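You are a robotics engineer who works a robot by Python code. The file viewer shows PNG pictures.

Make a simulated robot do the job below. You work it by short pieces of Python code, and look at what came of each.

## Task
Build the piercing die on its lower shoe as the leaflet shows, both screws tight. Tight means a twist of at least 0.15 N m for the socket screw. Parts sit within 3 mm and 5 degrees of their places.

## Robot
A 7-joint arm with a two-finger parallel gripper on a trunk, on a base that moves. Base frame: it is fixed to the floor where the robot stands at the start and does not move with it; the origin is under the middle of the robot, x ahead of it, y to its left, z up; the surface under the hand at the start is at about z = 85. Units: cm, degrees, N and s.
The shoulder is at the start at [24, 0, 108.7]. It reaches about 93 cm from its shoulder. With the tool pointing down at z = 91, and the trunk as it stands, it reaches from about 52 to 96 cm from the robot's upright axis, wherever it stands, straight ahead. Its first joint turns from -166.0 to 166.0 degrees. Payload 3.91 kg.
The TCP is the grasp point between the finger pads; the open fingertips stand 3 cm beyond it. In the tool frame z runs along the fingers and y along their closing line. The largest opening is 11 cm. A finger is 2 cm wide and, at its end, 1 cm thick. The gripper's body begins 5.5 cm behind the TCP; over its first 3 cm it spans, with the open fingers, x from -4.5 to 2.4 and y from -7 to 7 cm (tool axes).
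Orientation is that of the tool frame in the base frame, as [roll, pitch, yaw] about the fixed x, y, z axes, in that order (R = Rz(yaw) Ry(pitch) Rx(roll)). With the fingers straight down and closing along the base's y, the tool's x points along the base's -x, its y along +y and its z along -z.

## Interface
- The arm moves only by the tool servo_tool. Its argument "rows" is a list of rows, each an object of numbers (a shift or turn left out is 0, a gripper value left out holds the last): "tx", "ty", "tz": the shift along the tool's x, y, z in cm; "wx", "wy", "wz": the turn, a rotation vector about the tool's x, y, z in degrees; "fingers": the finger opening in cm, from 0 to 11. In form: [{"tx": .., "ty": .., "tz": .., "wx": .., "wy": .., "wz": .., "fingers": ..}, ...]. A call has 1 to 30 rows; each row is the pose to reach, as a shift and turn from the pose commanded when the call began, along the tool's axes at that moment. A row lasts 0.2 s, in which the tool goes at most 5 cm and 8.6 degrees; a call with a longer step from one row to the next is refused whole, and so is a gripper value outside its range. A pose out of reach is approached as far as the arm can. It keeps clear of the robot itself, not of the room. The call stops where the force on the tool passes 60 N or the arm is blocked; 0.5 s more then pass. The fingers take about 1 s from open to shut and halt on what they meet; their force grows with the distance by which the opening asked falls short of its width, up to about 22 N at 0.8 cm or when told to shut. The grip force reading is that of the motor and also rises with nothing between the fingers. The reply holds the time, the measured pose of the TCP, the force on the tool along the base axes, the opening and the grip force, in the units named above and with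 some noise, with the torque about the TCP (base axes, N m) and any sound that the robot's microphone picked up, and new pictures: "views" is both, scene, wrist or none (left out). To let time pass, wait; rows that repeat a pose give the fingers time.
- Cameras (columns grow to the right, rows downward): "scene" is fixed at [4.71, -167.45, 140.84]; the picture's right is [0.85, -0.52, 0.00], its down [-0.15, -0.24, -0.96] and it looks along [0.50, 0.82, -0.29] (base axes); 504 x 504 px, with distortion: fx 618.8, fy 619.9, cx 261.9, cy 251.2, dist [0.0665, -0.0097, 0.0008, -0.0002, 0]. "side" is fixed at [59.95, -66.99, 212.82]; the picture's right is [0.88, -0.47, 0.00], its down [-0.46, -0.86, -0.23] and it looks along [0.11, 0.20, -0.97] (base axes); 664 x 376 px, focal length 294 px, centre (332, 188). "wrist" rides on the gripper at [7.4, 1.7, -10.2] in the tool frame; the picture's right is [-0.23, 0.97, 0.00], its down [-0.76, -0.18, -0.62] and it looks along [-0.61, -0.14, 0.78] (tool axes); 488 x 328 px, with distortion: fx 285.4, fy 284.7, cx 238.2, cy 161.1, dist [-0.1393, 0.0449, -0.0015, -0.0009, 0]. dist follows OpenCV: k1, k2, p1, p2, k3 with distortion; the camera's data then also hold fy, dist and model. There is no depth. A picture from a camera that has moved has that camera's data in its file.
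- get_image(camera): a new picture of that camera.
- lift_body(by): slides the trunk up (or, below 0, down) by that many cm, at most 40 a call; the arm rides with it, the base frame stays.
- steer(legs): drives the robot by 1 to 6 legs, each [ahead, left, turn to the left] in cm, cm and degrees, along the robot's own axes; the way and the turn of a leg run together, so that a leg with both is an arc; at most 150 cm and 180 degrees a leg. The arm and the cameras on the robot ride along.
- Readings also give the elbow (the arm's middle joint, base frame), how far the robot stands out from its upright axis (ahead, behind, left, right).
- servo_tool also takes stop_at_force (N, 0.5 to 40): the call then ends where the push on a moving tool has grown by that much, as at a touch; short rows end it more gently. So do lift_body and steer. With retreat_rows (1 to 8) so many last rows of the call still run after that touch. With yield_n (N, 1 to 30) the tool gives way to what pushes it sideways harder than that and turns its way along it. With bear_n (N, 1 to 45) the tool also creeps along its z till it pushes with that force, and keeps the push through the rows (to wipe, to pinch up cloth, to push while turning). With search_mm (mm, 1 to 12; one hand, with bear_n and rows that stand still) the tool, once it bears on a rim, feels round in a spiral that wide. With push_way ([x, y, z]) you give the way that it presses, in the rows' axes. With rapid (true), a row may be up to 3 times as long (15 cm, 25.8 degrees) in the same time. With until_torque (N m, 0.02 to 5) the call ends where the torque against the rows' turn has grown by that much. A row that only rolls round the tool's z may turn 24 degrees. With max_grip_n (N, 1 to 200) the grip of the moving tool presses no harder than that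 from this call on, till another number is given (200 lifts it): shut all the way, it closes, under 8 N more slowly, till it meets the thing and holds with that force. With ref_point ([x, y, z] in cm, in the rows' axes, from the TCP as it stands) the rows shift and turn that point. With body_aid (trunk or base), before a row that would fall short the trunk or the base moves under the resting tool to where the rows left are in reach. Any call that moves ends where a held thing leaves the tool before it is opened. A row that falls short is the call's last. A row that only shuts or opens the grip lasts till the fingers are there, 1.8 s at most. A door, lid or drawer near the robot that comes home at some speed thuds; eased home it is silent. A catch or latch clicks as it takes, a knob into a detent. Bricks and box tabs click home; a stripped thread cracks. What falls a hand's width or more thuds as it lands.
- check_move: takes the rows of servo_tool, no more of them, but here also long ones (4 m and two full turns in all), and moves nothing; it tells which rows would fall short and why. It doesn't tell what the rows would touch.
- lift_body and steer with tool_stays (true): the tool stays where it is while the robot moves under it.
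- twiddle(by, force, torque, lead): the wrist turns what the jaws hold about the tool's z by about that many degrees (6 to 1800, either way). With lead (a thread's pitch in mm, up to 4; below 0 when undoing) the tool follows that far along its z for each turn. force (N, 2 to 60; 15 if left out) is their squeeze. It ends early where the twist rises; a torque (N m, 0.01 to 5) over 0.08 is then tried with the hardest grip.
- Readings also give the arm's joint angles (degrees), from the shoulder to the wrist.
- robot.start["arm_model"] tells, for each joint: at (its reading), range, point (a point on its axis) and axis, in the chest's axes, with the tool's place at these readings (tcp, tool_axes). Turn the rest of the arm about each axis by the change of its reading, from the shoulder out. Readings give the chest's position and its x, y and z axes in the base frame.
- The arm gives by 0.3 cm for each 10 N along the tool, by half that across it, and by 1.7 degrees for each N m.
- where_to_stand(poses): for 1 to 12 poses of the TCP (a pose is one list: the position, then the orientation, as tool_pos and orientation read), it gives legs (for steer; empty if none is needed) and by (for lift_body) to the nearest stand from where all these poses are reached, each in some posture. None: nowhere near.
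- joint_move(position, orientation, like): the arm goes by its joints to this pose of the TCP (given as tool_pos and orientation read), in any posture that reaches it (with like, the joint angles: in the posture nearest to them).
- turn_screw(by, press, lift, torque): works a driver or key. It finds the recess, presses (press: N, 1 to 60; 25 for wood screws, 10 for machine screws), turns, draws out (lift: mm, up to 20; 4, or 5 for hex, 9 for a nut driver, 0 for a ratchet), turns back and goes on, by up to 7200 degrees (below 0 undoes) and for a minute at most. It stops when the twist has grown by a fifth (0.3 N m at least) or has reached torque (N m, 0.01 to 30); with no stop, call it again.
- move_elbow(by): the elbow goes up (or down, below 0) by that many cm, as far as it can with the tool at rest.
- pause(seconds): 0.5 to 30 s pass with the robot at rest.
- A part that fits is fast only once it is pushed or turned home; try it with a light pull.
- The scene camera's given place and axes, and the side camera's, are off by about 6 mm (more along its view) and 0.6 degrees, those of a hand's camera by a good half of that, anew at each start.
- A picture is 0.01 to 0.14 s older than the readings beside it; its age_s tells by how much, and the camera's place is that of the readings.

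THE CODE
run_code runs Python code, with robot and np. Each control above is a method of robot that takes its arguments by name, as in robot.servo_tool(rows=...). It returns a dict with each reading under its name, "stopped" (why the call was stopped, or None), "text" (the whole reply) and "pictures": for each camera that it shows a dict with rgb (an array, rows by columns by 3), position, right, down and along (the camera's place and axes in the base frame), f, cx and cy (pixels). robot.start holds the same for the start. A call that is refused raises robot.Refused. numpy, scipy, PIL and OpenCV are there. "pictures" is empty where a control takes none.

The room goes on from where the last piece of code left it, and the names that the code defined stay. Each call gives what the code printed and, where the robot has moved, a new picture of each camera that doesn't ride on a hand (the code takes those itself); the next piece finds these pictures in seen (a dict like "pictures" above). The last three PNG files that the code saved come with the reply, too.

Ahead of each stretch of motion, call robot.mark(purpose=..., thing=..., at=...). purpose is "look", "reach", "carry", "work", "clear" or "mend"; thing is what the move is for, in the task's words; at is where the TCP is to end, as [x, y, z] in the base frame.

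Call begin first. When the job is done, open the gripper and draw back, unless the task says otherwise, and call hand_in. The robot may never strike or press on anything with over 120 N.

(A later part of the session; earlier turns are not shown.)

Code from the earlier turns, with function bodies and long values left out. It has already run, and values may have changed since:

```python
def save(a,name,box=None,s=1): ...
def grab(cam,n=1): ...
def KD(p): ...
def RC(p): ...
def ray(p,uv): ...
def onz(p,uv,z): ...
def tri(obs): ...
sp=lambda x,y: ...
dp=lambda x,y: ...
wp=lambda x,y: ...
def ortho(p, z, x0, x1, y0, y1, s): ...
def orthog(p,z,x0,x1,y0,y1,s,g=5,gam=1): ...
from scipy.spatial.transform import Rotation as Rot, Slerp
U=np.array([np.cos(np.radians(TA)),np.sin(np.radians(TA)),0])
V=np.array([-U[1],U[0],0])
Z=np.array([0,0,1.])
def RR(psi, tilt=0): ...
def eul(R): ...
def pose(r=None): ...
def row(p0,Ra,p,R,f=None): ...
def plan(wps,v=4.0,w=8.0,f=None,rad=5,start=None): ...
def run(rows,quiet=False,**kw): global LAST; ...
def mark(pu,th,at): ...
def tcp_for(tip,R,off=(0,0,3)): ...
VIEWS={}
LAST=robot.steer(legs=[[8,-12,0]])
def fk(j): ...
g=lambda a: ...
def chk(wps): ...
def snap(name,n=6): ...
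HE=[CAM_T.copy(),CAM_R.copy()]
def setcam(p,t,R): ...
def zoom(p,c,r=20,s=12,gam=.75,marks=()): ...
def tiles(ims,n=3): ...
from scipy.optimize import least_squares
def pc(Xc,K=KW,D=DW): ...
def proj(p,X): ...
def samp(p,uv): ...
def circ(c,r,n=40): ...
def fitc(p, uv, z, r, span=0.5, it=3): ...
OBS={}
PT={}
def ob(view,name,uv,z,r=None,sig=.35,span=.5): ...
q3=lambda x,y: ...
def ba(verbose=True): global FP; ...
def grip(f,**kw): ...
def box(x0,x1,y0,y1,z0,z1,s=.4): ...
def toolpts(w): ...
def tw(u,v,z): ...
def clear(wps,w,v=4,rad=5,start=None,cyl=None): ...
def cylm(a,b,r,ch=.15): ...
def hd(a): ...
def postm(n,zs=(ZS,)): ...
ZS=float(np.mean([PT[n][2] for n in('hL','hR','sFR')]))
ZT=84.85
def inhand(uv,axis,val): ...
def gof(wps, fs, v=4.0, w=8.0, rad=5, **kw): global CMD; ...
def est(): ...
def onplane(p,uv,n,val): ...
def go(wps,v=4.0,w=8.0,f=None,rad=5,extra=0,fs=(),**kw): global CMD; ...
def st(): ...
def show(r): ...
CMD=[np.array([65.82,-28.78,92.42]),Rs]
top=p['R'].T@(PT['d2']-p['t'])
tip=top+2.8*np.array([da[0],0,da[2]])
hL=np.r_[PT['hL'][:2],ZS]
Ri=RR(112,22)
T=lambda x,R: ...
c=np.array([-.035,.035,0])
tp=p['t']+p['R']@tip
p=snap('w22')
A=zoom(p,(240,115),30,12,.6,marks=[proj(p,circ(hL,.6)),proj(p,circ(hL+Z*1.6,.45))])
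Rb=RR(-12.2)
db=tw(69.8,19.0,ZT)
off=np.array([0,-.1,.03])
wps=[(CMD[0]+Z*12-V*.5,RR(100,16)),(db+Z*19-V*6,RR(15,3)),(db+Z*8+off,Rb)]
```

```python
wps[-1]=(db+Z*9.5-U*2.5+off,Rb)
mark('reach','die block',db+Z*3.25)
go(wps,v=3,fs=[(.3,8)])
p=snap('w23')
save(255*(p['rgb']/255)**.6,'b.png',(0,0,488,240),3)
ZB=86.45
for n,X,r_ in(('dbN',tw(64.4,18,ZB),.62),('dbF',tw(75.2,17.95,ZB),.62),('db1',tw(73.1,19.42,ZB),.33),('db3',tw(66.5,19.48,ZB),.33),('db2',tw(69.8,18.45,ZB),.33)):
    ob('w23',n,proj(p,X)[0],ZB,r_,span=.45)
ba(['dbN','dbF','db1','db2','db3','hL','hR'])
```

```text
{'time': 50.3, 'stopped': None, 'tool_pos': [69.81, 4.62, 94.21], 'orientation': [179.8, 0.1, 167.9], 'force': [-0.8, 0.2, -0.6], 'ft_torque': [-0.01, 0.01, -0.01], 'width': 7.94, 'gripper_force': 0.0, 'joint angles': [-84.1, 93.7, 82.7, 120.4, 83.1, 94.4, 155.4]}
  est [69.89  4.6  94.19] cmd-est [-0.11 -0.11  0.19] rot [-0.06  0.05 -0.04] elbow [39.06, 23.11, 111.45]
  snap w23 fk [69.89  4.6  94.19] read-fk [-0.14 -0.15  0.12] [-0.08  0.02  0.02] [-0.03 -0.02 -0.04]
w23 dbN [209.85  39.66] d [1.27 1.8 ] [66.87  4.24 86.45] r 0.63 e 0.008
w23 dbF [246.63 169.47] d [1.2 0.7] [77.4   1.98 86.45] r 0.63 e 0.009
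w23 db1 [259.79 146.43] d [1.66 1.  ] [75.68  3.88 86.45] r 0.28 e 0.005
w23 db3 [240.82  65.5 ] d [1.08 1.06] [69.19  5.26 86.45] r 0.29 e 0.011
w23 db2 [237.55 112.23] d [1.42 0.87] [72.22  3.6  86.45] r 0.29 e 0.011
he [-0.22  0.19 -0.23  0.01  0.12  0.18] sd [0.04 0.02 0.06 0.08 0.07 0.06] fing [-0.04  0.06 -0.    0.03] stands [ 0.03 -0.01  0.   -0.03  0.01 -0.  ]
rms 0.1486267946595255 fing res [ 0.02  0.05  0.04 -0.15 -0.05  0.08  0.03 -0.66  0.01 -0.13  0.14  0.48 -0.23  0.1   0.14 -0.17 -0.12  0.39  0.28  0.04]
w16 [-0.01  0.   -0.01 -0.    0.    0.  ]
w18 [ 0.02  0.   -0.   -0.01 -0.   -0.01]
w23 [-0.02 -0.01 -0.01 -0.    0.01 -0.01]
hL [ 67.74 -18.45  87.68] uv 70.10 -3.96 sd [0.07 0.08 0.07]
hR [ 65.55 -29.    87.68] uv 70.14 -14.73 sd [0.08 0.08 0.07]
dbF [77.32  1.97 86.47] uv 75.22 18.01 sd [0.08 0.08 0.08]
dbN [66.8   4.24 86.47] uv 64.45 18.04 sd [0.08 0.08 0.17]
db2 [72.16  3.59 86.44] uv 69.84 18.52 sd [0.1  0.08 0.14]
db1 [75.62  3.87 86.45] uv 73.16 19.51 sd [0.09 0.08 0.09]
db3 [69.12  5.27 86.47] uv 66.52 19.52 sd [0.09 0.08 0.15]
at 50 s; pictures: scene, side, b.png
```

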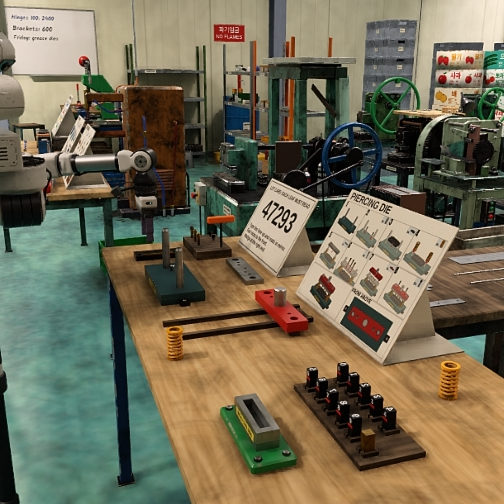

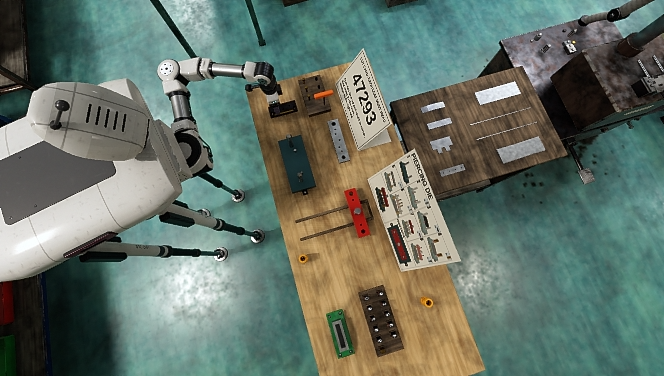

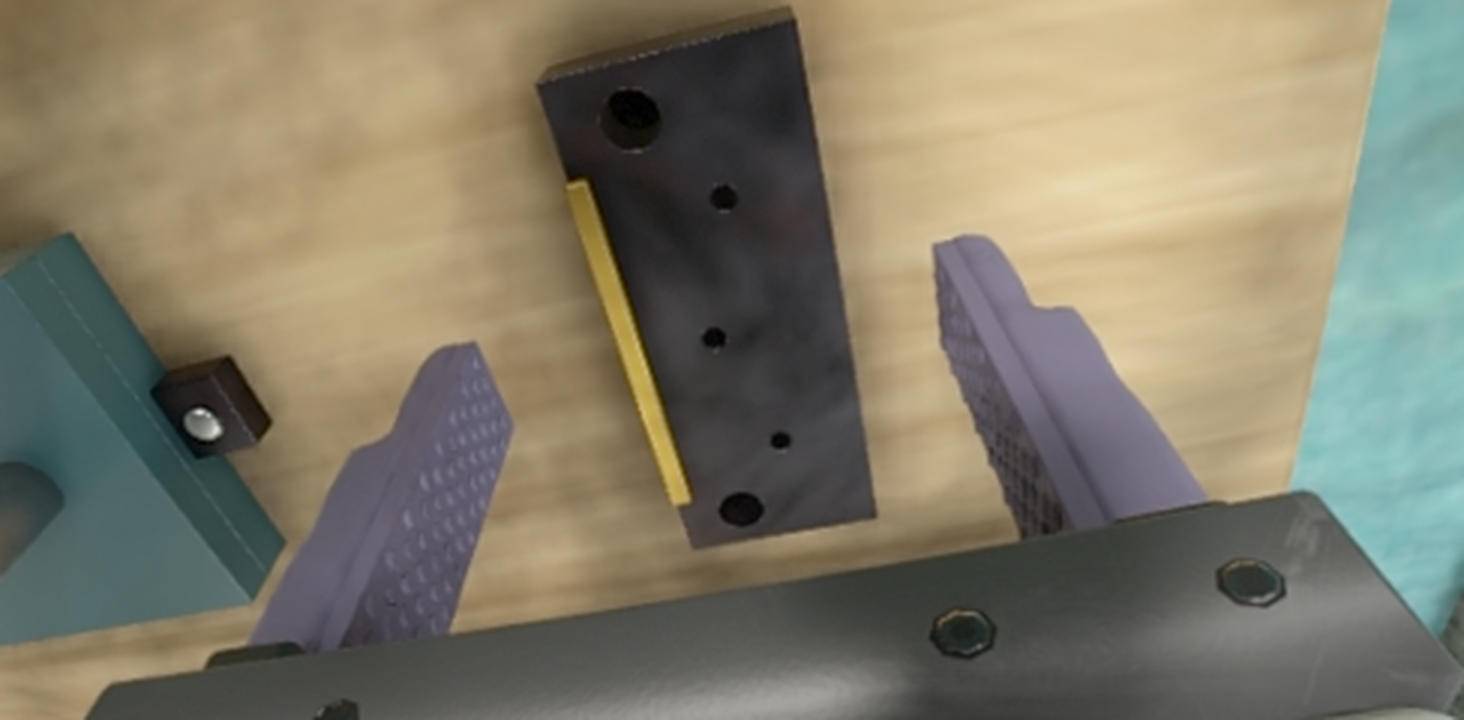

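```python
ob('w23','sBL',q3(251,603),ZS); ob('w23','boltL',q3(202,424),86.3); ob('w18','sBL',q3(429,407),ZS)
ba(['dbN','dbF','db1','db2','db3','hL','hR','sBL','sBR','boltL','boltR','postL','postR'])
p=VIEWS['w23']; E=onz(p,[q3(537,85),q3(796,21),q3(876,517),q3(692,549)],ZB); print(E@U,E@V)
db=np.r_[E.mean(0)[:2],ZT]; off=(CMD[0]-p['t'])*.7
go([(db+Z*5+off,Rb),(db+Z*3.25+off,Rb)],v=1.8,rad=1.5,f=7)
grip(0)
p=snap('w24')
for n in('db1','db2','db3'): print(n,fitc(p,proj(p,PT[n])[0],ZB,.29,.5),PT[n])
save(255*(p['rgb']/255)**.6,'b.png',(0,0,488,240),3)
```

```text
he [-0.22  0.19 -0.23  0.02  0.13  0.17] sd [0.04 0.02 0.06 0.08 0.07 0.06] fing [-0.04  0.06 -0.    0.03] stands [ 0.03 -0.01  0.   -0.03  0.01 -0.  ]
rms 0.15313404954194415 fing res [ 0.03  0.07  0.05 -0.14 -0.06  0.05  0.04 -0.7   0.01 -0.12  0.14  0.48 -0.23  0.09  0.14 -0.16 -0.12  0.38  0.28  0.03]
w16 [-0.01 -0.   -0.01 -0.    0.    0.  ]
w18 [ 0.02  0.   -0.   -0.01 -0.   -0.01]
w23 [-0.03 -0.01 -0.    0.    0.01 -0.02]
hL [ 67.74 -18.45  87.68] uv 70.10 -3.96 sd [0.07 0.08 0.07]
hR [ 65.55 -29.    87.68] uv 70.14 -14.74 sd [0.08 0.08 0.07]
dbF [77.32  1.97 86.46] uv 75.22 18.00 sd [0.08 0.08 0.08]
dbN [66.79  4.25 86.48] uv 64.45 18.04 sd [0.08 0.08 0.17]
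postL [ 67.48 -15.2   98.44] uv 69.16 -0.84 sd [0.14 0.08 0.27]
sBL [ 73.55 -12.4   87.63] uv 74.52 3.17 sd [0.08 0.08 0.08]
boltR [ 62.84 -36.91  86.32] uv 69.14 -23.04 sd [0.08 0.07 0.08]
boltL [ 68.51 -10.07  86.26] uv 69.11 4.40 sd [0.08 0.09 0.11]
postR [ 63.96 -31.83  97.8 ] uv 69.18 -17.84 sd [0.13 0.08 0.28]
sBR [ 68.44 -36.83  87.6 ] uv 74.60 -21.80 sd [0.09 0.08 0.12]
db2 [72.16  3.59 86.42] uv 69.84 18.51 sd [0.1  0.08 0.14]
db1 [75.62  3.86 86.44] uv 73.16 19.50 sd [0.09 0.08 0.09]
db3 [69.12  5.26 86.45] uv 66.52 19.52 sd [0.09 0.08 0.15]
[63.3  63.33 76.35 76.35] [16.39 21.69 21.63 16.31]
{'time': 51.8, 'stopped': None, 'tool_pos': [72.18, 4.17, 88.31], 'orientation': [179.9, 0.1, 167.9], 'force': [0.5, 0.3, 0.0], 'ft_torque': [0.04, -0.01, -0.03], 'width': 6.95, 'gripper_force': 0.0, 'joint angles': [-80.6, 90.0, 90.0, 117.4, 90.1, 90.0, 155.3]}
  est [72.24  4.16 88.25] cmd-est [-0.02 -0.17 -0.01] rot [-0.08  0.08 -0.1 ] elbow [41.13, 23.04, 108.76]
{'time': 52.9, 'stopped': None, 'tool_pos': [72.18, 4.15, 88.31], 'orientation': [179.9, 0.1, 167.9], 'force': [-1.2, -0.9, 0.8], 'ft_torque': [0.0, 0.01, 0.01], 'width': 5.39, 'gripper_force': 21.9, 'joint angles': [-80.6, 89.9, 90.0, 117.4, 90.1, 90.0, 155.3]}
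   ['mean force: [0.09, -0.04, 0.42]']
  est [72.24  4.13 88.23] cmd-est [-0.02 -0.14  0.01] rot [-0.01  0.07 -0.1 ] elbow [41.13, 23.04, 108.76]
  snap w24 fk [72.24  4.13 88.23] read-fk [-0.02 -0.1   0.15] [-0.06  0.02  0.08] [-0.04  0.03 -0.14]
db1 (array([257.82, 174.21]), array([75.68,  3.89, 86.45]), np.float64(0.2911381342503517), np.float64(0.007971521290967343)) [75.62  3.86 86.44]
db2 (array([226.19, 128.92]), array([72.22,  3.62, 86.45]), np.float64(0.2967289344203509), np.float64(0.008602559184255981)) [72.16  3.59 86.42]
db3 (array([229.44,  60.98]), array([69.18,  5.3 , 86.45]), np.float64(0.28801230021789), np.float64(0.00839261576904582)) [69.12  5.26 86.45]
at 53 s; pictures: scene, side, b.png
```

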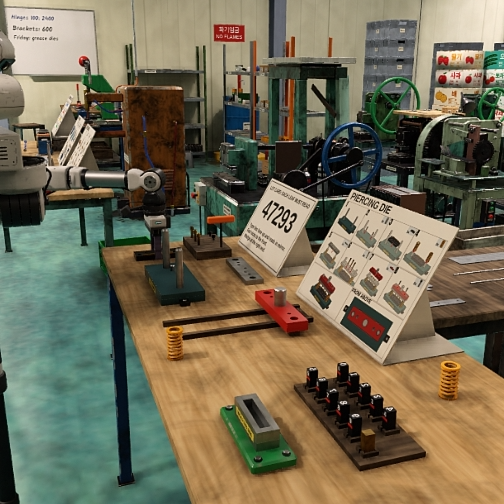

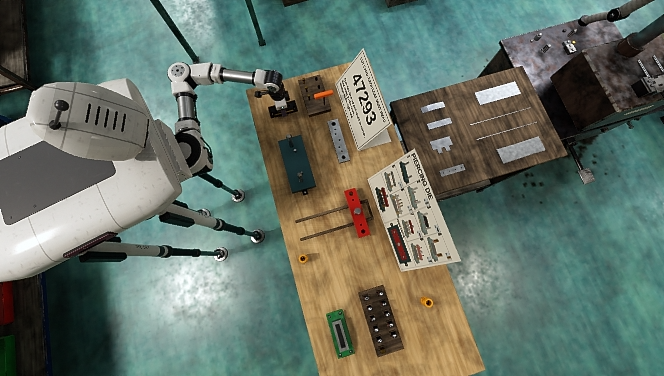

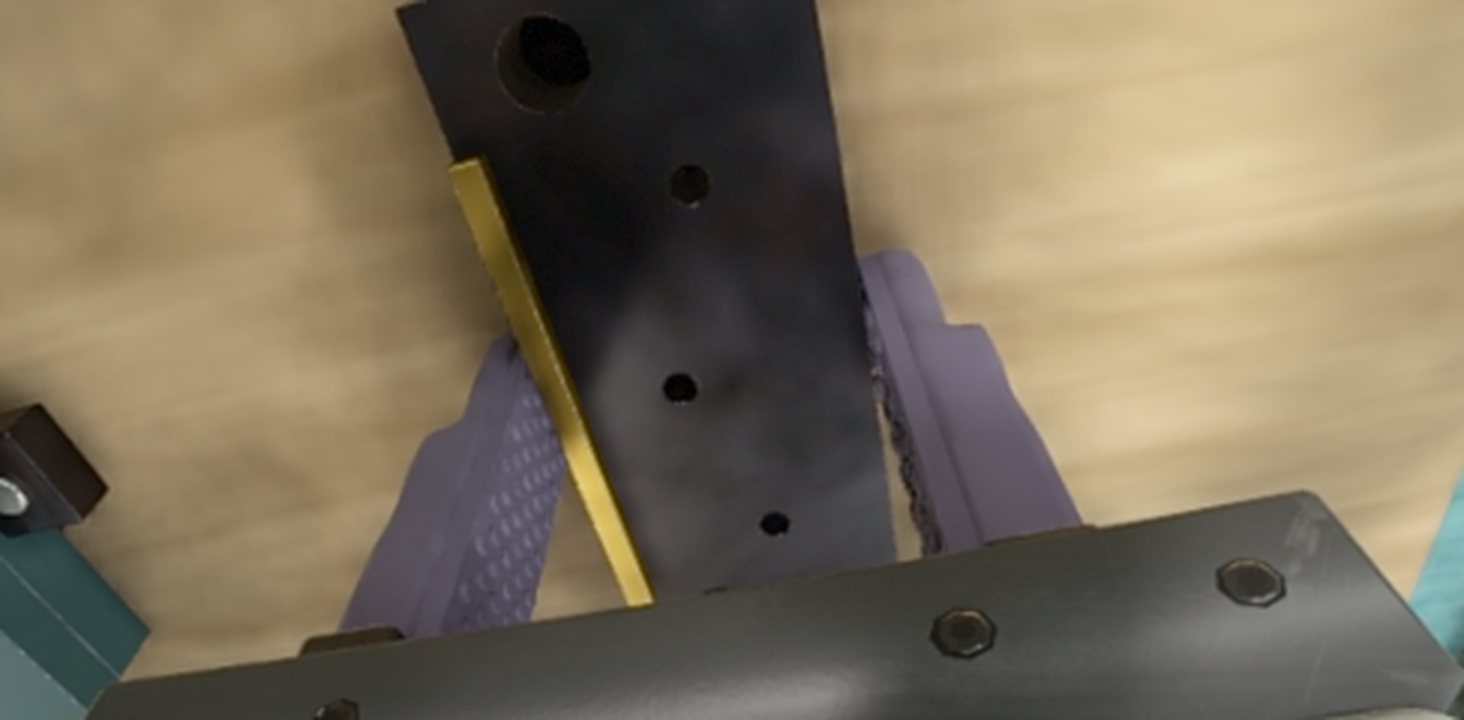

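```python
def held(p,model,Tq,span=.35,sig=(.15,.15,.1,2,2,2)):
    # model: name->(point in part frame, radius); Tq=(t,R) of the part in the tool frame; refit from picture p
    t,R=Tq; uv=[];X=[]
    for n,(x,r_) in model.items():
        w_=p['t']+p['R']@(t+R@x); a,c,rr,e=fitc(p,proj(p,w_)[0],w_[2],r_,span); ok=e<.02 and abs(rr-r_)<.06
        print('  ',n,a,a-proj(p,w_)[0],'r %.2f e %.3f'%(rr,e),ok)
        if ok: uv.append(a);X.append(x)
    uv=np.array(uv);X=np.array(X)
    def f(x):
        Q=Rot.from_rotvec(x[3:],degrees=True).as_matrix()@R
        return np.r_[((pc((X@Q.T+t+x[:3]-HE[0])@HE[1].T)-uv)/.15).ravel(),x/np.array(sig)]
    s=least_squares(f,np.zeros(6)); print('  held d',s.x,'res',np.abs(s.fun[:-6]).max()*.15)
    return t+s.x[:3],Rot.from_rotvec(s.x[3:],degrees=True).as_matrix()@R
def frame(a,b,z):
    d=np.r_[(b-a)[:2],0]; d/=np.linalg.norm(d); return np.r_[((a+b)/2)[:2],z],np.c_[d,np.cross(Z,d),Z]
o,Fb=frame(PT['dbN'],PT['dbF'],ZT)
MB={n:(Fb.T@(np.r_[PT[n][:2],ZB]-o),r_) for n,r_ in(('dbN',.63),('db1',.29),('db2',.29),('db3',.29))}
p=VIEWS['w24']; Tq=(p['R'].T@(o-p['t']),p['R'].T@Fb); Tq=held(p,MB,Tq,sig=(.15,.15,.08,.15,.15,1)); print(Tq)
ZS=87.66; hL=np.r_[PT['hL'][:2],ZS]; hR=np.r_[PT['hR'][:2],ZS]
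os_=(hL+hR)/2; Fs=np.c_[hd(78.12),hd(168.12),Z]
def place(o,F,Tq): R=F@Tq[1].T; return o-R@Tq[0],R
tg,Rg=place(os_,Fs,Tq); print(tg,eul(Rg)); off=np.array([-.05,-.12,.1])
wps=[(CMD[0]+Z*13,RR(10)),(tg+Z*15+V*3,Rg),(tg+Z*11+off,Rg),(tg+Z*2.7+off,Rg)]
def clearp(wps,P,v=4,rad=5,start=None,cyl=None):
    global toolpts
    old=toolpts; toolpts=lambda w:dict(old(w),part=P)
    try: return clear(wps,LAST['width'],v,rad,start,cyl)
    finally: toolpts=old
PB=box(-6.55,6.55,-1.7,3.7,0,1.6)@Tq[1].T+Tq[0]
chk(wps+[(tg,Rg)])
if clearp(wps,PB,3,5)>.8:
    mark('carry','die block',tg)
    go(wps,v=3,w=7,rad=5)
    p=snap('w25'); Tq2=held(p,MB,Tq)
    print(place(os_,Fs,Tq2)[0]-p['t'],Rot.from_matrix(place(os_,Fs,Tq2)[1]@p['R'].T).as_rotvec(degrees=True))
    save(zoom(p,(182,25),30,14,.5,marks=[proj(p,circ(hR+Z*1.6,.45)),proj(p,circ(p['t']+p['R']@(Tq2[0]+Tq2[1]@(MB['dbN'][0]*[1,1,0])),.63))]),'a.png')
    save(255*(p['rgb']/255)**.6,'b.png',(0,0,488,240),3)
```

```text
dbN [180.82  21.31] [1.26 1.12] r 0.63 e 0.007 True
   db1 [257.82 174.21] [0.82 0.62] r 0.29 e 0.007 True
   db2 [226.19 128.93] [1.21 0.7 ] r 0.30 e 0.010 True
   db3 [229.44  60.97] [1.46 0.82] r 0.29 e 0.008 True
  held d [-0.05  0.04 -0.01  0.02  0.03 -0.01] res 0.17548642619459545
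(array([-0.08, -1.  ,  3.37]), array([[-1., -0., -0.],
       [-0.,  1.,  0.],
       [ 0.,  0., -1.]]))
[ 65.66 -23.61  91.03] [ 179.95    0.1  -101.78]
every row is in reach
clear {('f', 'postL'): 3.4, ('b', 'postL'): 3.46, ('part', 'postL'): 0.77, ('part', 'postR'): 0.99}
at 53 s; pictures: scene, side
```

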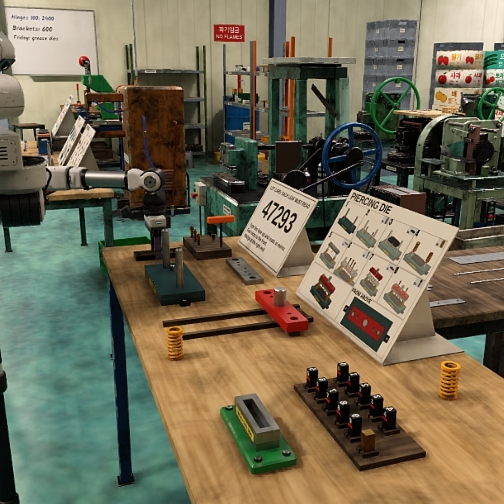

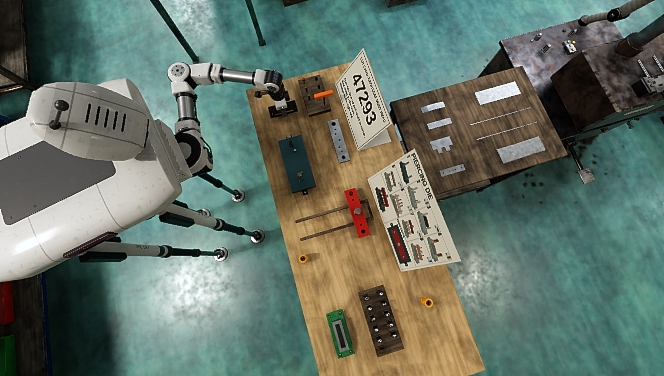

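```python
off=np.array([-.05,-.12,.3])
wps=[(CMD[0]+Z*17,RR(15)),(tg+Z*16+off,Rg),(tg+Z*2.6+off,Rg)]
if clearp(wps,PB,3,4)>.8:
    mark('carry','die block',tg)
    go(wps,v=2.6,w=7,rad=4)
    p=snap('w25'); Tq2=held(p,MB,Tq)
    print(place(os_,Fs,Tq2)[0]-p['t'],Rot.from_matrix(place(os_,Fs,Tq2)[1]@p['R'].T).as_rotvec(degrees=True))
    save(zoom(p,(182,25),30,14,.5,marks=[proj(p,circ(hR+Z*1.6,.45)),proj(p,circ(p['t']+p['R']@(Tq2[0]+Tq2[1]@(MB['dbN'][0]*[1,1,0])),.63))]),'a.png')
    save(255*(p['rgb']/255)**.6,'b.png',(0,0,488,240),3)
```

```text
clear {('b', 'postL'): 3.49, ('part', 'postL'): 1.18, ('part', 'postR'): 0.99}
{'time': 58.2, 'stopped': None, 'tool_pos': [65.5, -23.64, 93.87], 'orientation': [179.7, 0.1, -102.1], 'force': [0.5, -0.9, -8.6], 'ft_torque': [0.0, -0.02, 0.0], 'width': 5.39, 'gripper_force': 21.6, 'joint angles': [-47.9, 101.7, 85.2, 131.4, 78.0, 86.0, 18.5]}
  est [ 65.56 -23.63  93.9 ] cmd-est [ 0.05 -0.1   0.03] rot [-0.05 -0.12  0.28] elbow [58.1, 11.87, 116.21]
  snap w25 fk [ 65.56 -23.63  93.9 ] read-fk [-0.14 -0.03  0.01] [-0.06 -0.01 -0.03] [-0.01 -0.    0.05]
   dbN [181.31  21.27] [0.34 0.07] r 0.64 e 0.013 True
   db1 [258.03 174.33] [0.08 0.16] r 0.29 e 0.011 True
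   db2 [226.26 128.92] [ 0.15 -0.05] r 0.29 e 0.009 True
   db3 [229.26  61.42] [-0.    0.33] r 0.28 e 0.009 True
  held d [-0.01  0.04  0.04 -1.45 -0.03 -0.01] res 0.08977637364981207
[ 0.05  0.02 -2.85] [-0.38 -1.53  0.27]
at 58 s; pictures: scene, side, a.png, b.png
```

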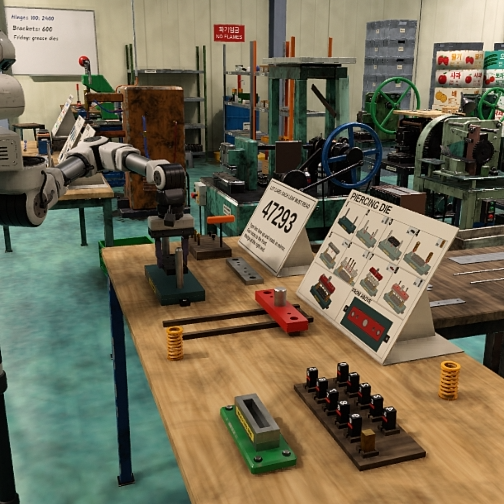

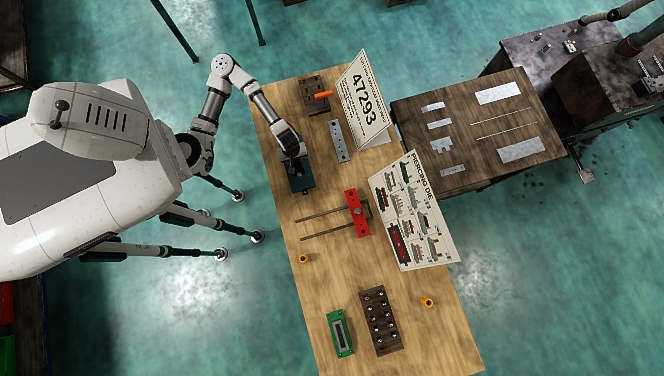

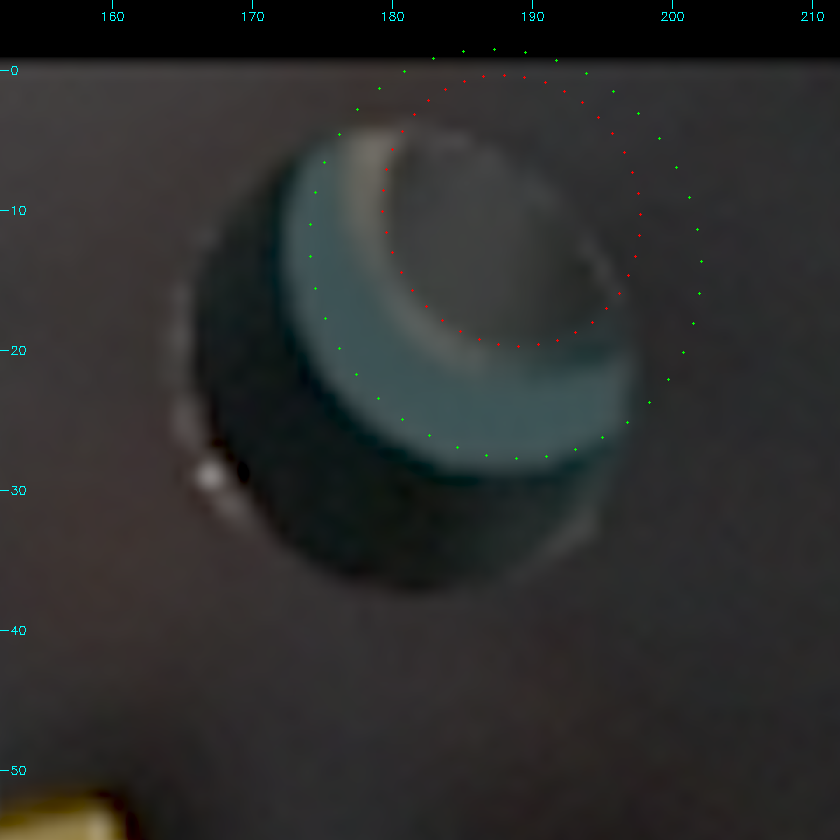

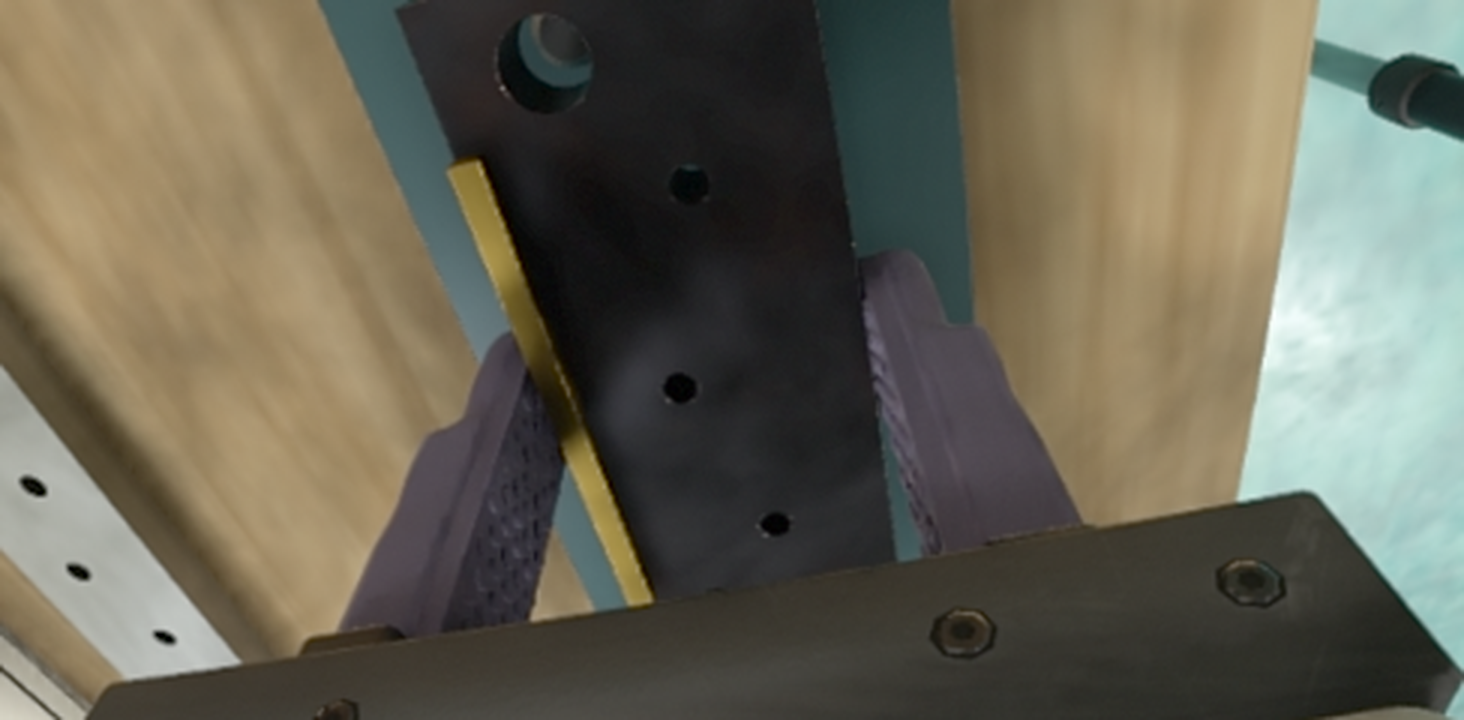

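```python
p=VIEWS['w25']
def arc(p,uvs,z,r):
    E=onz(p,uvs,z)[:,:2]; return E
def arcfit(p,uvs,z,r,c0):
    E=onz(p,uvs,z)[:,:2]; s=least_squares(lambda x:np.linalg.norm(E-x,axis=1)-r,np.array(c0)[:2]); return np.r_[s.x,z],s.fun
zb=p['t'][2]-3.39
a,e=arcfit(p,[(173,6.5),(172.1,12),(173,19),(176,24),(181,27.6),(188,29),(195,26.9)],zb,.64,hR); b,e2=arcfit(p,[(180.5,5),(179.5,10),(181.5,15.7),(186,19.3),(190,20.2)],ZS+1.6,.45,hR)
print(a,e,b,e2,hR)
dyaw=.25; c=(b-a)*[1,1,0]-U*np.radians(dyaw)*5.4; c=.6*c+.4*(tg-p['t'])*[1,1,0]; print(c)
Rn=Rot.from_euler('z',dyaw,degrees=True).as_matrix()@CMD[1]
go([(CMD[0]+c-Z*.8,Rn),(CMD[0]+c-Z*3.3,Rn)],v=.35,rad=.2,stop_at_force=7)
p=snap('w26'); print(p['t']-tg)
save(255*(p['rgb']/255)**.6,'b.png',(0,0,488,240),3)
```

```text
[ 65.47 -28.99  90.51] [ 0.02 -0.01 -0.    0.   -0.   -0.    0.02] [ 65.55 -28.98  89.26] [ 0.01 -0.   -0.   -0.    0.01] [ 65.55 -29.    87.66]
[ 0.07  0.02 -0.  ]
{'time': 61.0, 'stopped': "stopped in row 11: the force on the tool changed by as much as was asked; the commanded pose now lies on the row's line, as far along as the tool got", 'tool_pos': [65.67, -23.58, 91.02], 'orientation': [179.9, 0.1, -101.6], 'force': [-0.1, 0.0, -7.7], 'ft_torque': [0.04, -0.05, 0.0], 'width': 5.39, 'gripper_force': 22.1, 'joint angles': [-47.4, 100.1, 89.5, 131.9, 82.1, 83.8, 17.4]}
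  est [ 65.68 -23.6   91.04] cmd-est [ 0.   -0.11  0.  ] rot [-0.03 -0.02  0.  ] elbow [58.37, 11.75, 114.88]
  snap w26 fk [ 65.68 -23.6   91.04] read-fk [-0.15 -0.07 -0.09] [-0.01  0.02 -0.02] [0.01 0.   0.05]
[0.02 0.   0.01]
at 61 s; pictures: scene, side, b.png
```

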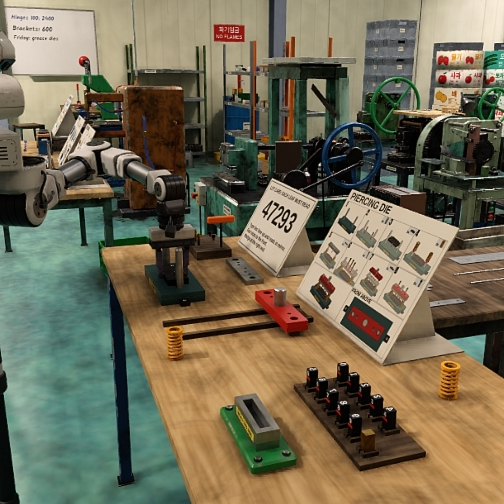

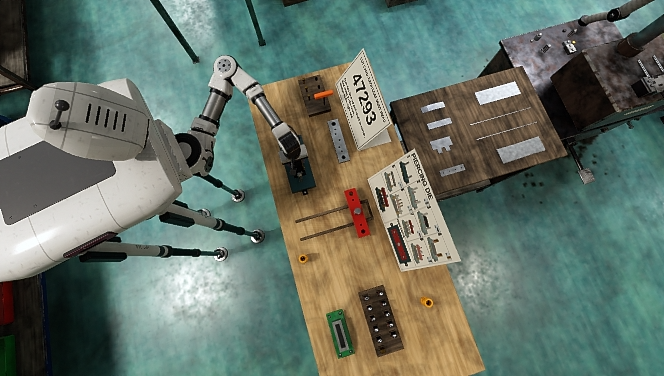

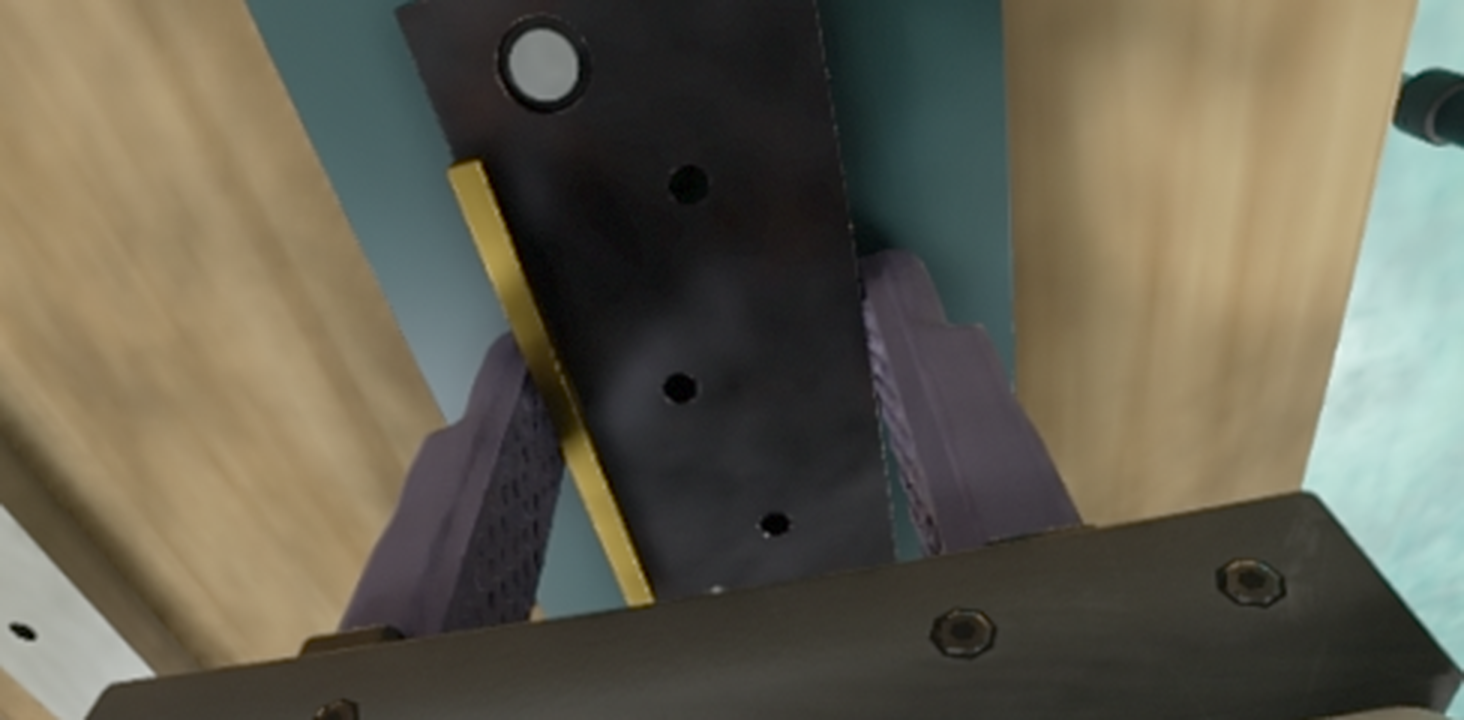

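```python
mark('clear','die block',CMD[0]+Z*13)
grip(7)
s1=np.array([49.35,-61.7,ZT]); Rs=RR(70); off=np.array([0,-.12,.05])
wps=[(CMD[0]+Z*15,RR(78)),(s1+Z*19+[3,7,0],Rs),(s1+Z*11.5+off,Rs)]
chk(wps+[(s1+Z*6.5,Rs)])
if clear(wps,7,3.5,5)>1:
    mark('reach','spring',s1+Z*6.5)
    go(wps,v=3.5)
    p=snap('w27')
    save(255*(p['rgb']/255)**.8,'b.png',(0,0,488,240),3)
    save(zoom(p,(240,75),55,9,.8,marks=[proj(p,circ(s1+Z*6,1.6)),proj(p,circ(s1,1.6))]),'a.png')
    s=grab('scene',8); save(tiles([zoom(s,(178,275),35,10,.6),zoom(s,(176,342),35,10,.8)],2),'c.png')
```

```text
{'time': 61.8, 'stopped': None, 'tool_pos': [65.68, -23.59, 91.02], 'orientation': [179.9, 0.1, -101.6], 'force': [0.1, -0.3, -0.5], 'ft_torque': [0.0, -0.01, -0.01], 'width': 7.0, 'gripper_force': 0.0, 'joint angles': [-47.3, 100.0, 89.6, 131.8, 82.2, 83.8, 17.5]}
   ['mean force: [-0.15, -0.01, -2.25]']
  est [ 65.71 -23.63  91.  ] cmd-est [-0.03 -0.08  0.04] rot [-0.03 -0.04  0.06] elbow [58.37, 11.75, 114.88]
every row is in reach
clear {('b', 'postL'): 3.3, ('c', 'postR'): 2.02}
{'time': 66.0, 'stopped': None, 'tool_pos': [49.29, -61.91, 96.4], 'orientation': [-179.6, 0.2, -110.0], 'force': [0.0, 0.4, 0.9], 'ft_torque': [0.02, 0.03, 0.02], 'width': 7.0, 'gripper_force': 0.0, 'joint angles': [21.9, 106.1, 92.6, 96.4, 74.5, 86.0, -7.3]}
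  est [ 49.35 -61.82  96.36] cmd-est [ 0.   -0.    0.04] rot [-0.09  0.37  0.04] elbow [62.91, -28.21, 118.89]
  snap w27 fk [ 49.35 -61.82  96.36] read-fk [ 0.04 -0.09  0.13] [-0.06 -0.09  0.04] [-0.02  0.1   0.06]
at 66 s; pictures: scene, side, b.png, a.png, c.png
```

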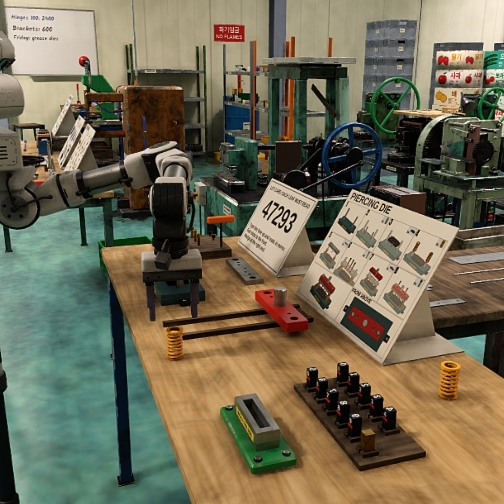

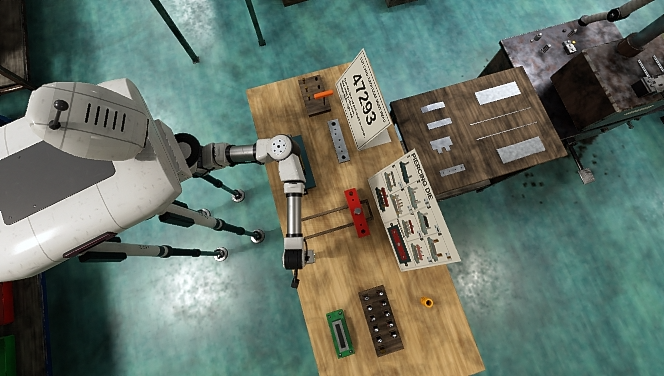

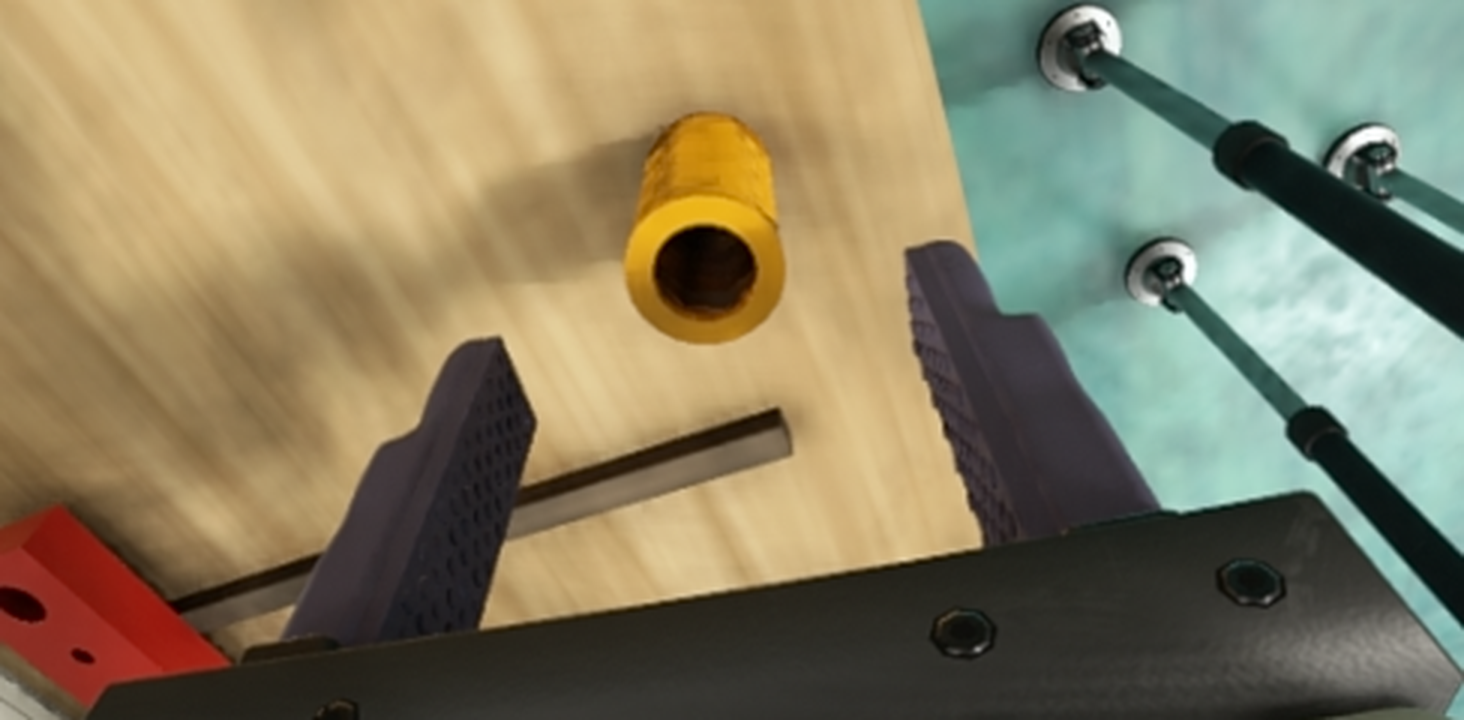

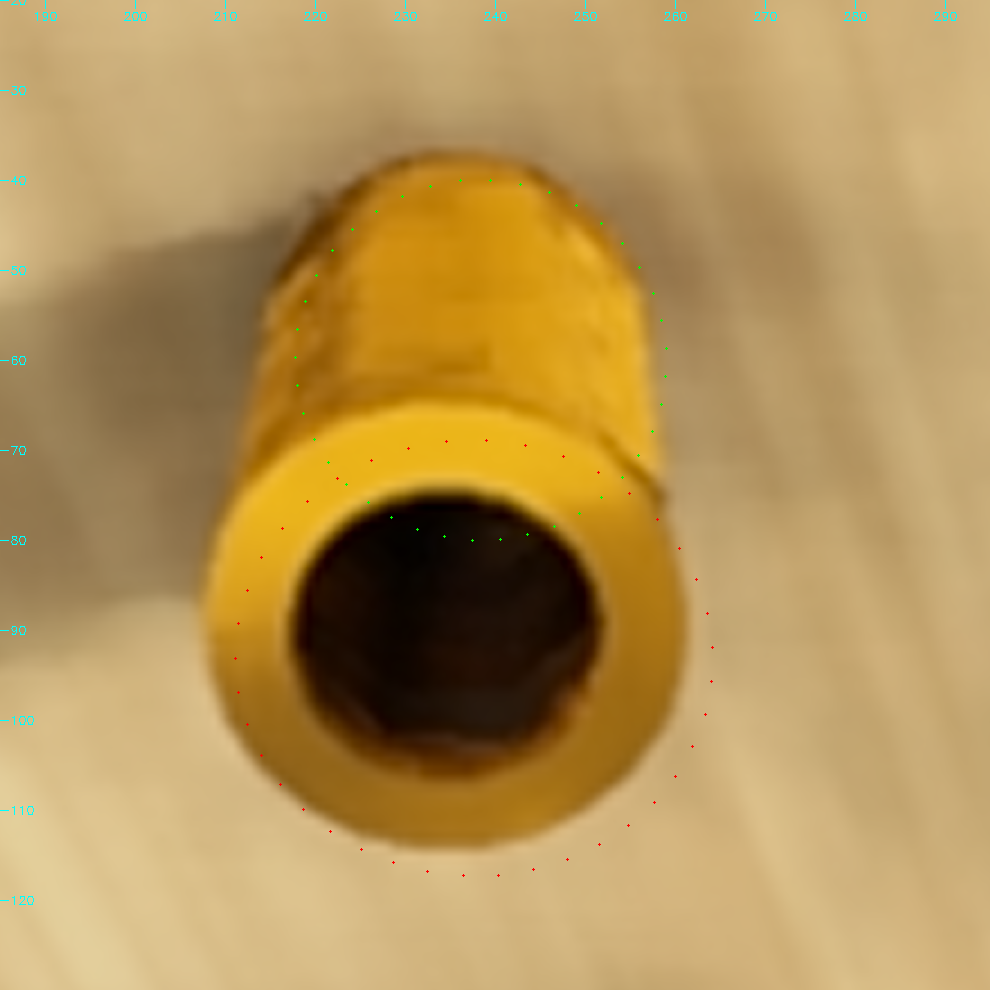

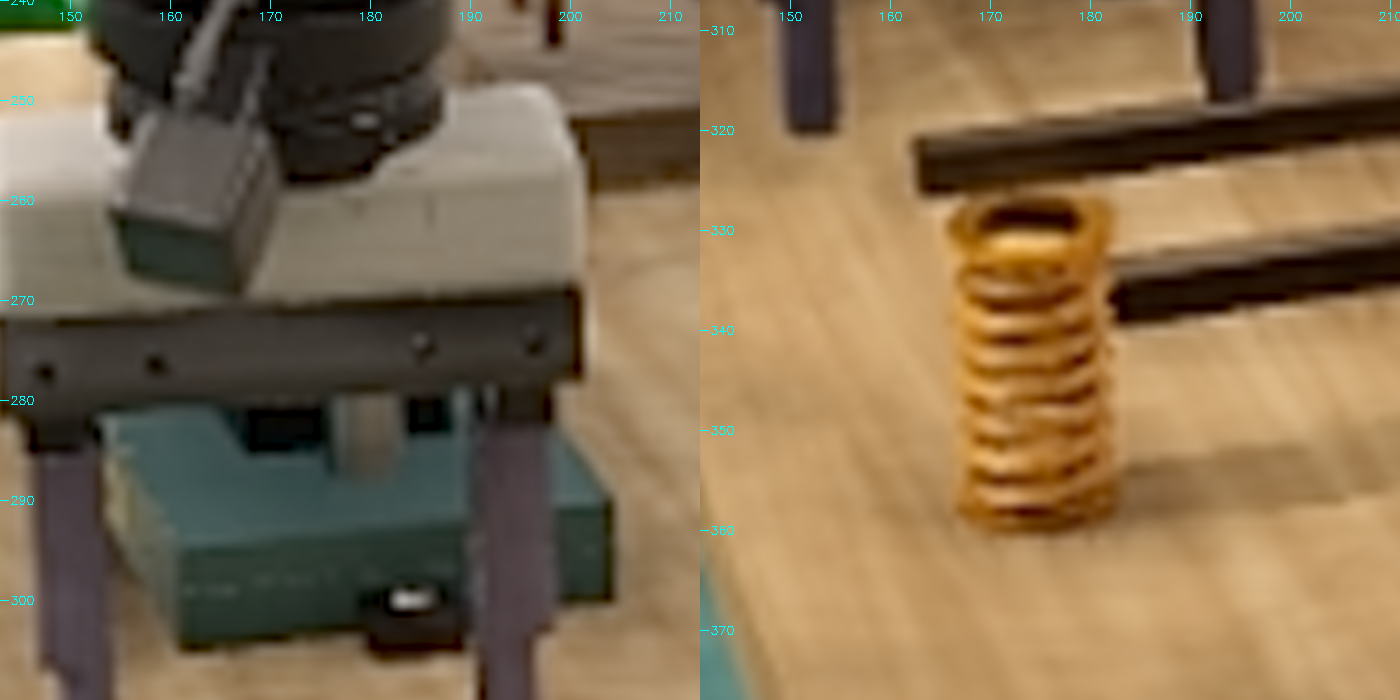

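```python
p=VIEWS['w27']
ob('w27','usR',q3(21,604),88.2,.9,span=.25); ob('w27','ussR',q3(83,656),88.2,.42,span=.3)
f1=fitc(p,(234.4,89.7),ZT+6,1.05,.2); f2=fitc(p,(234.4,89.7),ZT+6,1.6,.12); print(f1,f2)
print(arcfit(p,[(215,53),(220,44),(227,38.5),(235.5,36.4),(244,38),(251,44),(256,53)],ZT,f2[2],s1))
s1=np.r_[f1[1][:2],ZT]; off=CMD[0]-p['t']
go([(s1+Z*6.4+off,Rs)],v=1.8,f=5)
grip(0,max_grip_n=15)
p=snap('w28'); f1=fitc(p,proj(p,s1+Z*6)[0],ZT+6,1.05,.2); print(f1)
top=p['R'].T@(f1[1]-p['t']); print(top); da=-p['R'].T@Z; tip=top+6*np.array([da[0],0,da[2]])
save(255*(p['rgb']/255)**.8,'a.png',(0,0,488,240),3)
pL=np.r_[PT['postL'][:2],ZS]; pR=np.r_[PT['postR'][:2],ZS]; off=np.array([0,-.11,.05])
Rn=RR(60); tg=tcp_for(pL,Rn,tip)
wps=[(CMD[0]+Z*14+[1,2,0],Rs),(tg+Z*16-V*14,RR(63)),(tg+Z*15+off,Rn),(tg+Z*12.3+off,Rn)]
PS=np.vstack([circ(tip-Z*z,1.6) for z in np.arange(0,6,.5)])
chk(wps+[(tg,Rn)])
if clearp(wps,PS,3.5,5)>1 and LAST['width']>2.5:
    mark('carry','spring',tg)
    go(wps,v=3.5)
    p=snap('w29'); tp=p['t']+p['R']@tip; print(tp-pL)
    save(zoom(p,(240,110),100,5,.7,marks=[proj(p,circ(PT['postL'],.7)),proj(p,circ(tp,1.6)),proj(p,circ(p['t']+p['R']@top,1.05)),proj(p,circ(pL,.9)),proj(p,circ(hL+Z*1.6,.45))]),'b.png')
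```

```text
w27 usR [  6.16 201.12] d [-0.34  0.28] [ 76.73 -64.14  88.2 ] r 0.90 e 0.025
w27 ussR [ 27.09 218.35] d [-0.08  0.18] [ 77.34 -61.3   88.2 ] r 0.42 e 0.012
(array([234.49,  90.99]), array([ 49.39, -61.98,  90.85]), np.float64(1.0545933116460637), np.float64(0.00655110151348548)) (array([234.51,  90.81]), array([ 49.38, -61.99,  90.85]), np.float64(1.6195104103565285), np.float64(0.007215381933176945))
(array([ 49.41, -62.  ,  84.85]), array([ 0.  , -0.03, -0.  ,  0.02,  0.03, -0.03, -0.01]))
{'time': 67.2, 'stopped': None, 'tool_pos': [49.46, -61.78, 91.22], 'orientation': [-179.6, 0.2, -110.0], 'force': [1.1, 0.1, -0.4], 'ft_torque': [-0.02, 0.01, -0.02], 'width': 5.0, 'gripper_force': 0.1, 'joint angles': [22.3, 102.4, 96.8, 97.4, 78.7, 82.0, -8.2]}
  est [ 49.51 -61.81  91.16] cmd-est [-0.12 -0.18  0.14] rot [-0.05  0.35 -0.02] elbow [63.06, -28.58, 116.46]
{'time': 69.0, 'stopped': None, 'tool_pos': [49.49, -61.86, 91.35], 'orientation': [-179.7, 0.1, -110.0], 'force': [0.4, -0.2, 2.2], 'ft_torque': [-0.02, 0.01, 0.0], 'width': 3.23, 'gripper_force': 13.2, 'joint angles': [22.3, 102.5, 96.7, 97.4, 78.6, 82.1, -8.2]}
   ['mean force: [0.06, -0.02, 0.97]']
  est [ 49.51 -61.84  91.28] cmd-est [-0.12 -0.14  0.01] rot [-0.03  0.31 -0.02] elbow [63.09, -28.76, 116.25]
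  snap w28 fk [ 49.51 -61.84  91.28] read-fk [-0.15 -0.02  0.05] [-0.02 -0.02  0.07] [ 0.05 -0.04  0.02]
(array([234.47, 138.02]), array([ 49.46, -61.99,  90.85]), np.float64(1.0599971673843034), np.float64(0.004403768397132524))
[0.16 0.01 0.43]
every row is in reach
clear {('part', 'postL'): 1.71}
{'time': 73.5, 'stopped': None, 'tool_pos': [67.47, -15.07, 106.56], 'orientation': [-180.0, 0.0, -120.1], 'force': [0.0, -1.1, -0.4], 'ft_torque': [0.01, 0.0, -0.05], 'width': 3.23, 'gripper_force': 13.4, 'joint angles': [-61.7, 106.5, 67.8, 123.9, 63.9, 98.1, 52.7]}
  est [ 67.56 -15.06 106.46] cmd-est [ 0.01 -0.11 -0.01] rot [0.01 0.11 0.06] elbow [51.42, 16.25, 120.07]
  snap w29 fk [ 67.56 -15.06 106.46] read-fk [-0.   -0.02 -0.04] [-0.09 -0.01  0.1 ] [-0.05  0.   -0.06]
[ 0.    0.   12.36]
at 73 s; pictures: scene, side, a.png, b.png
```

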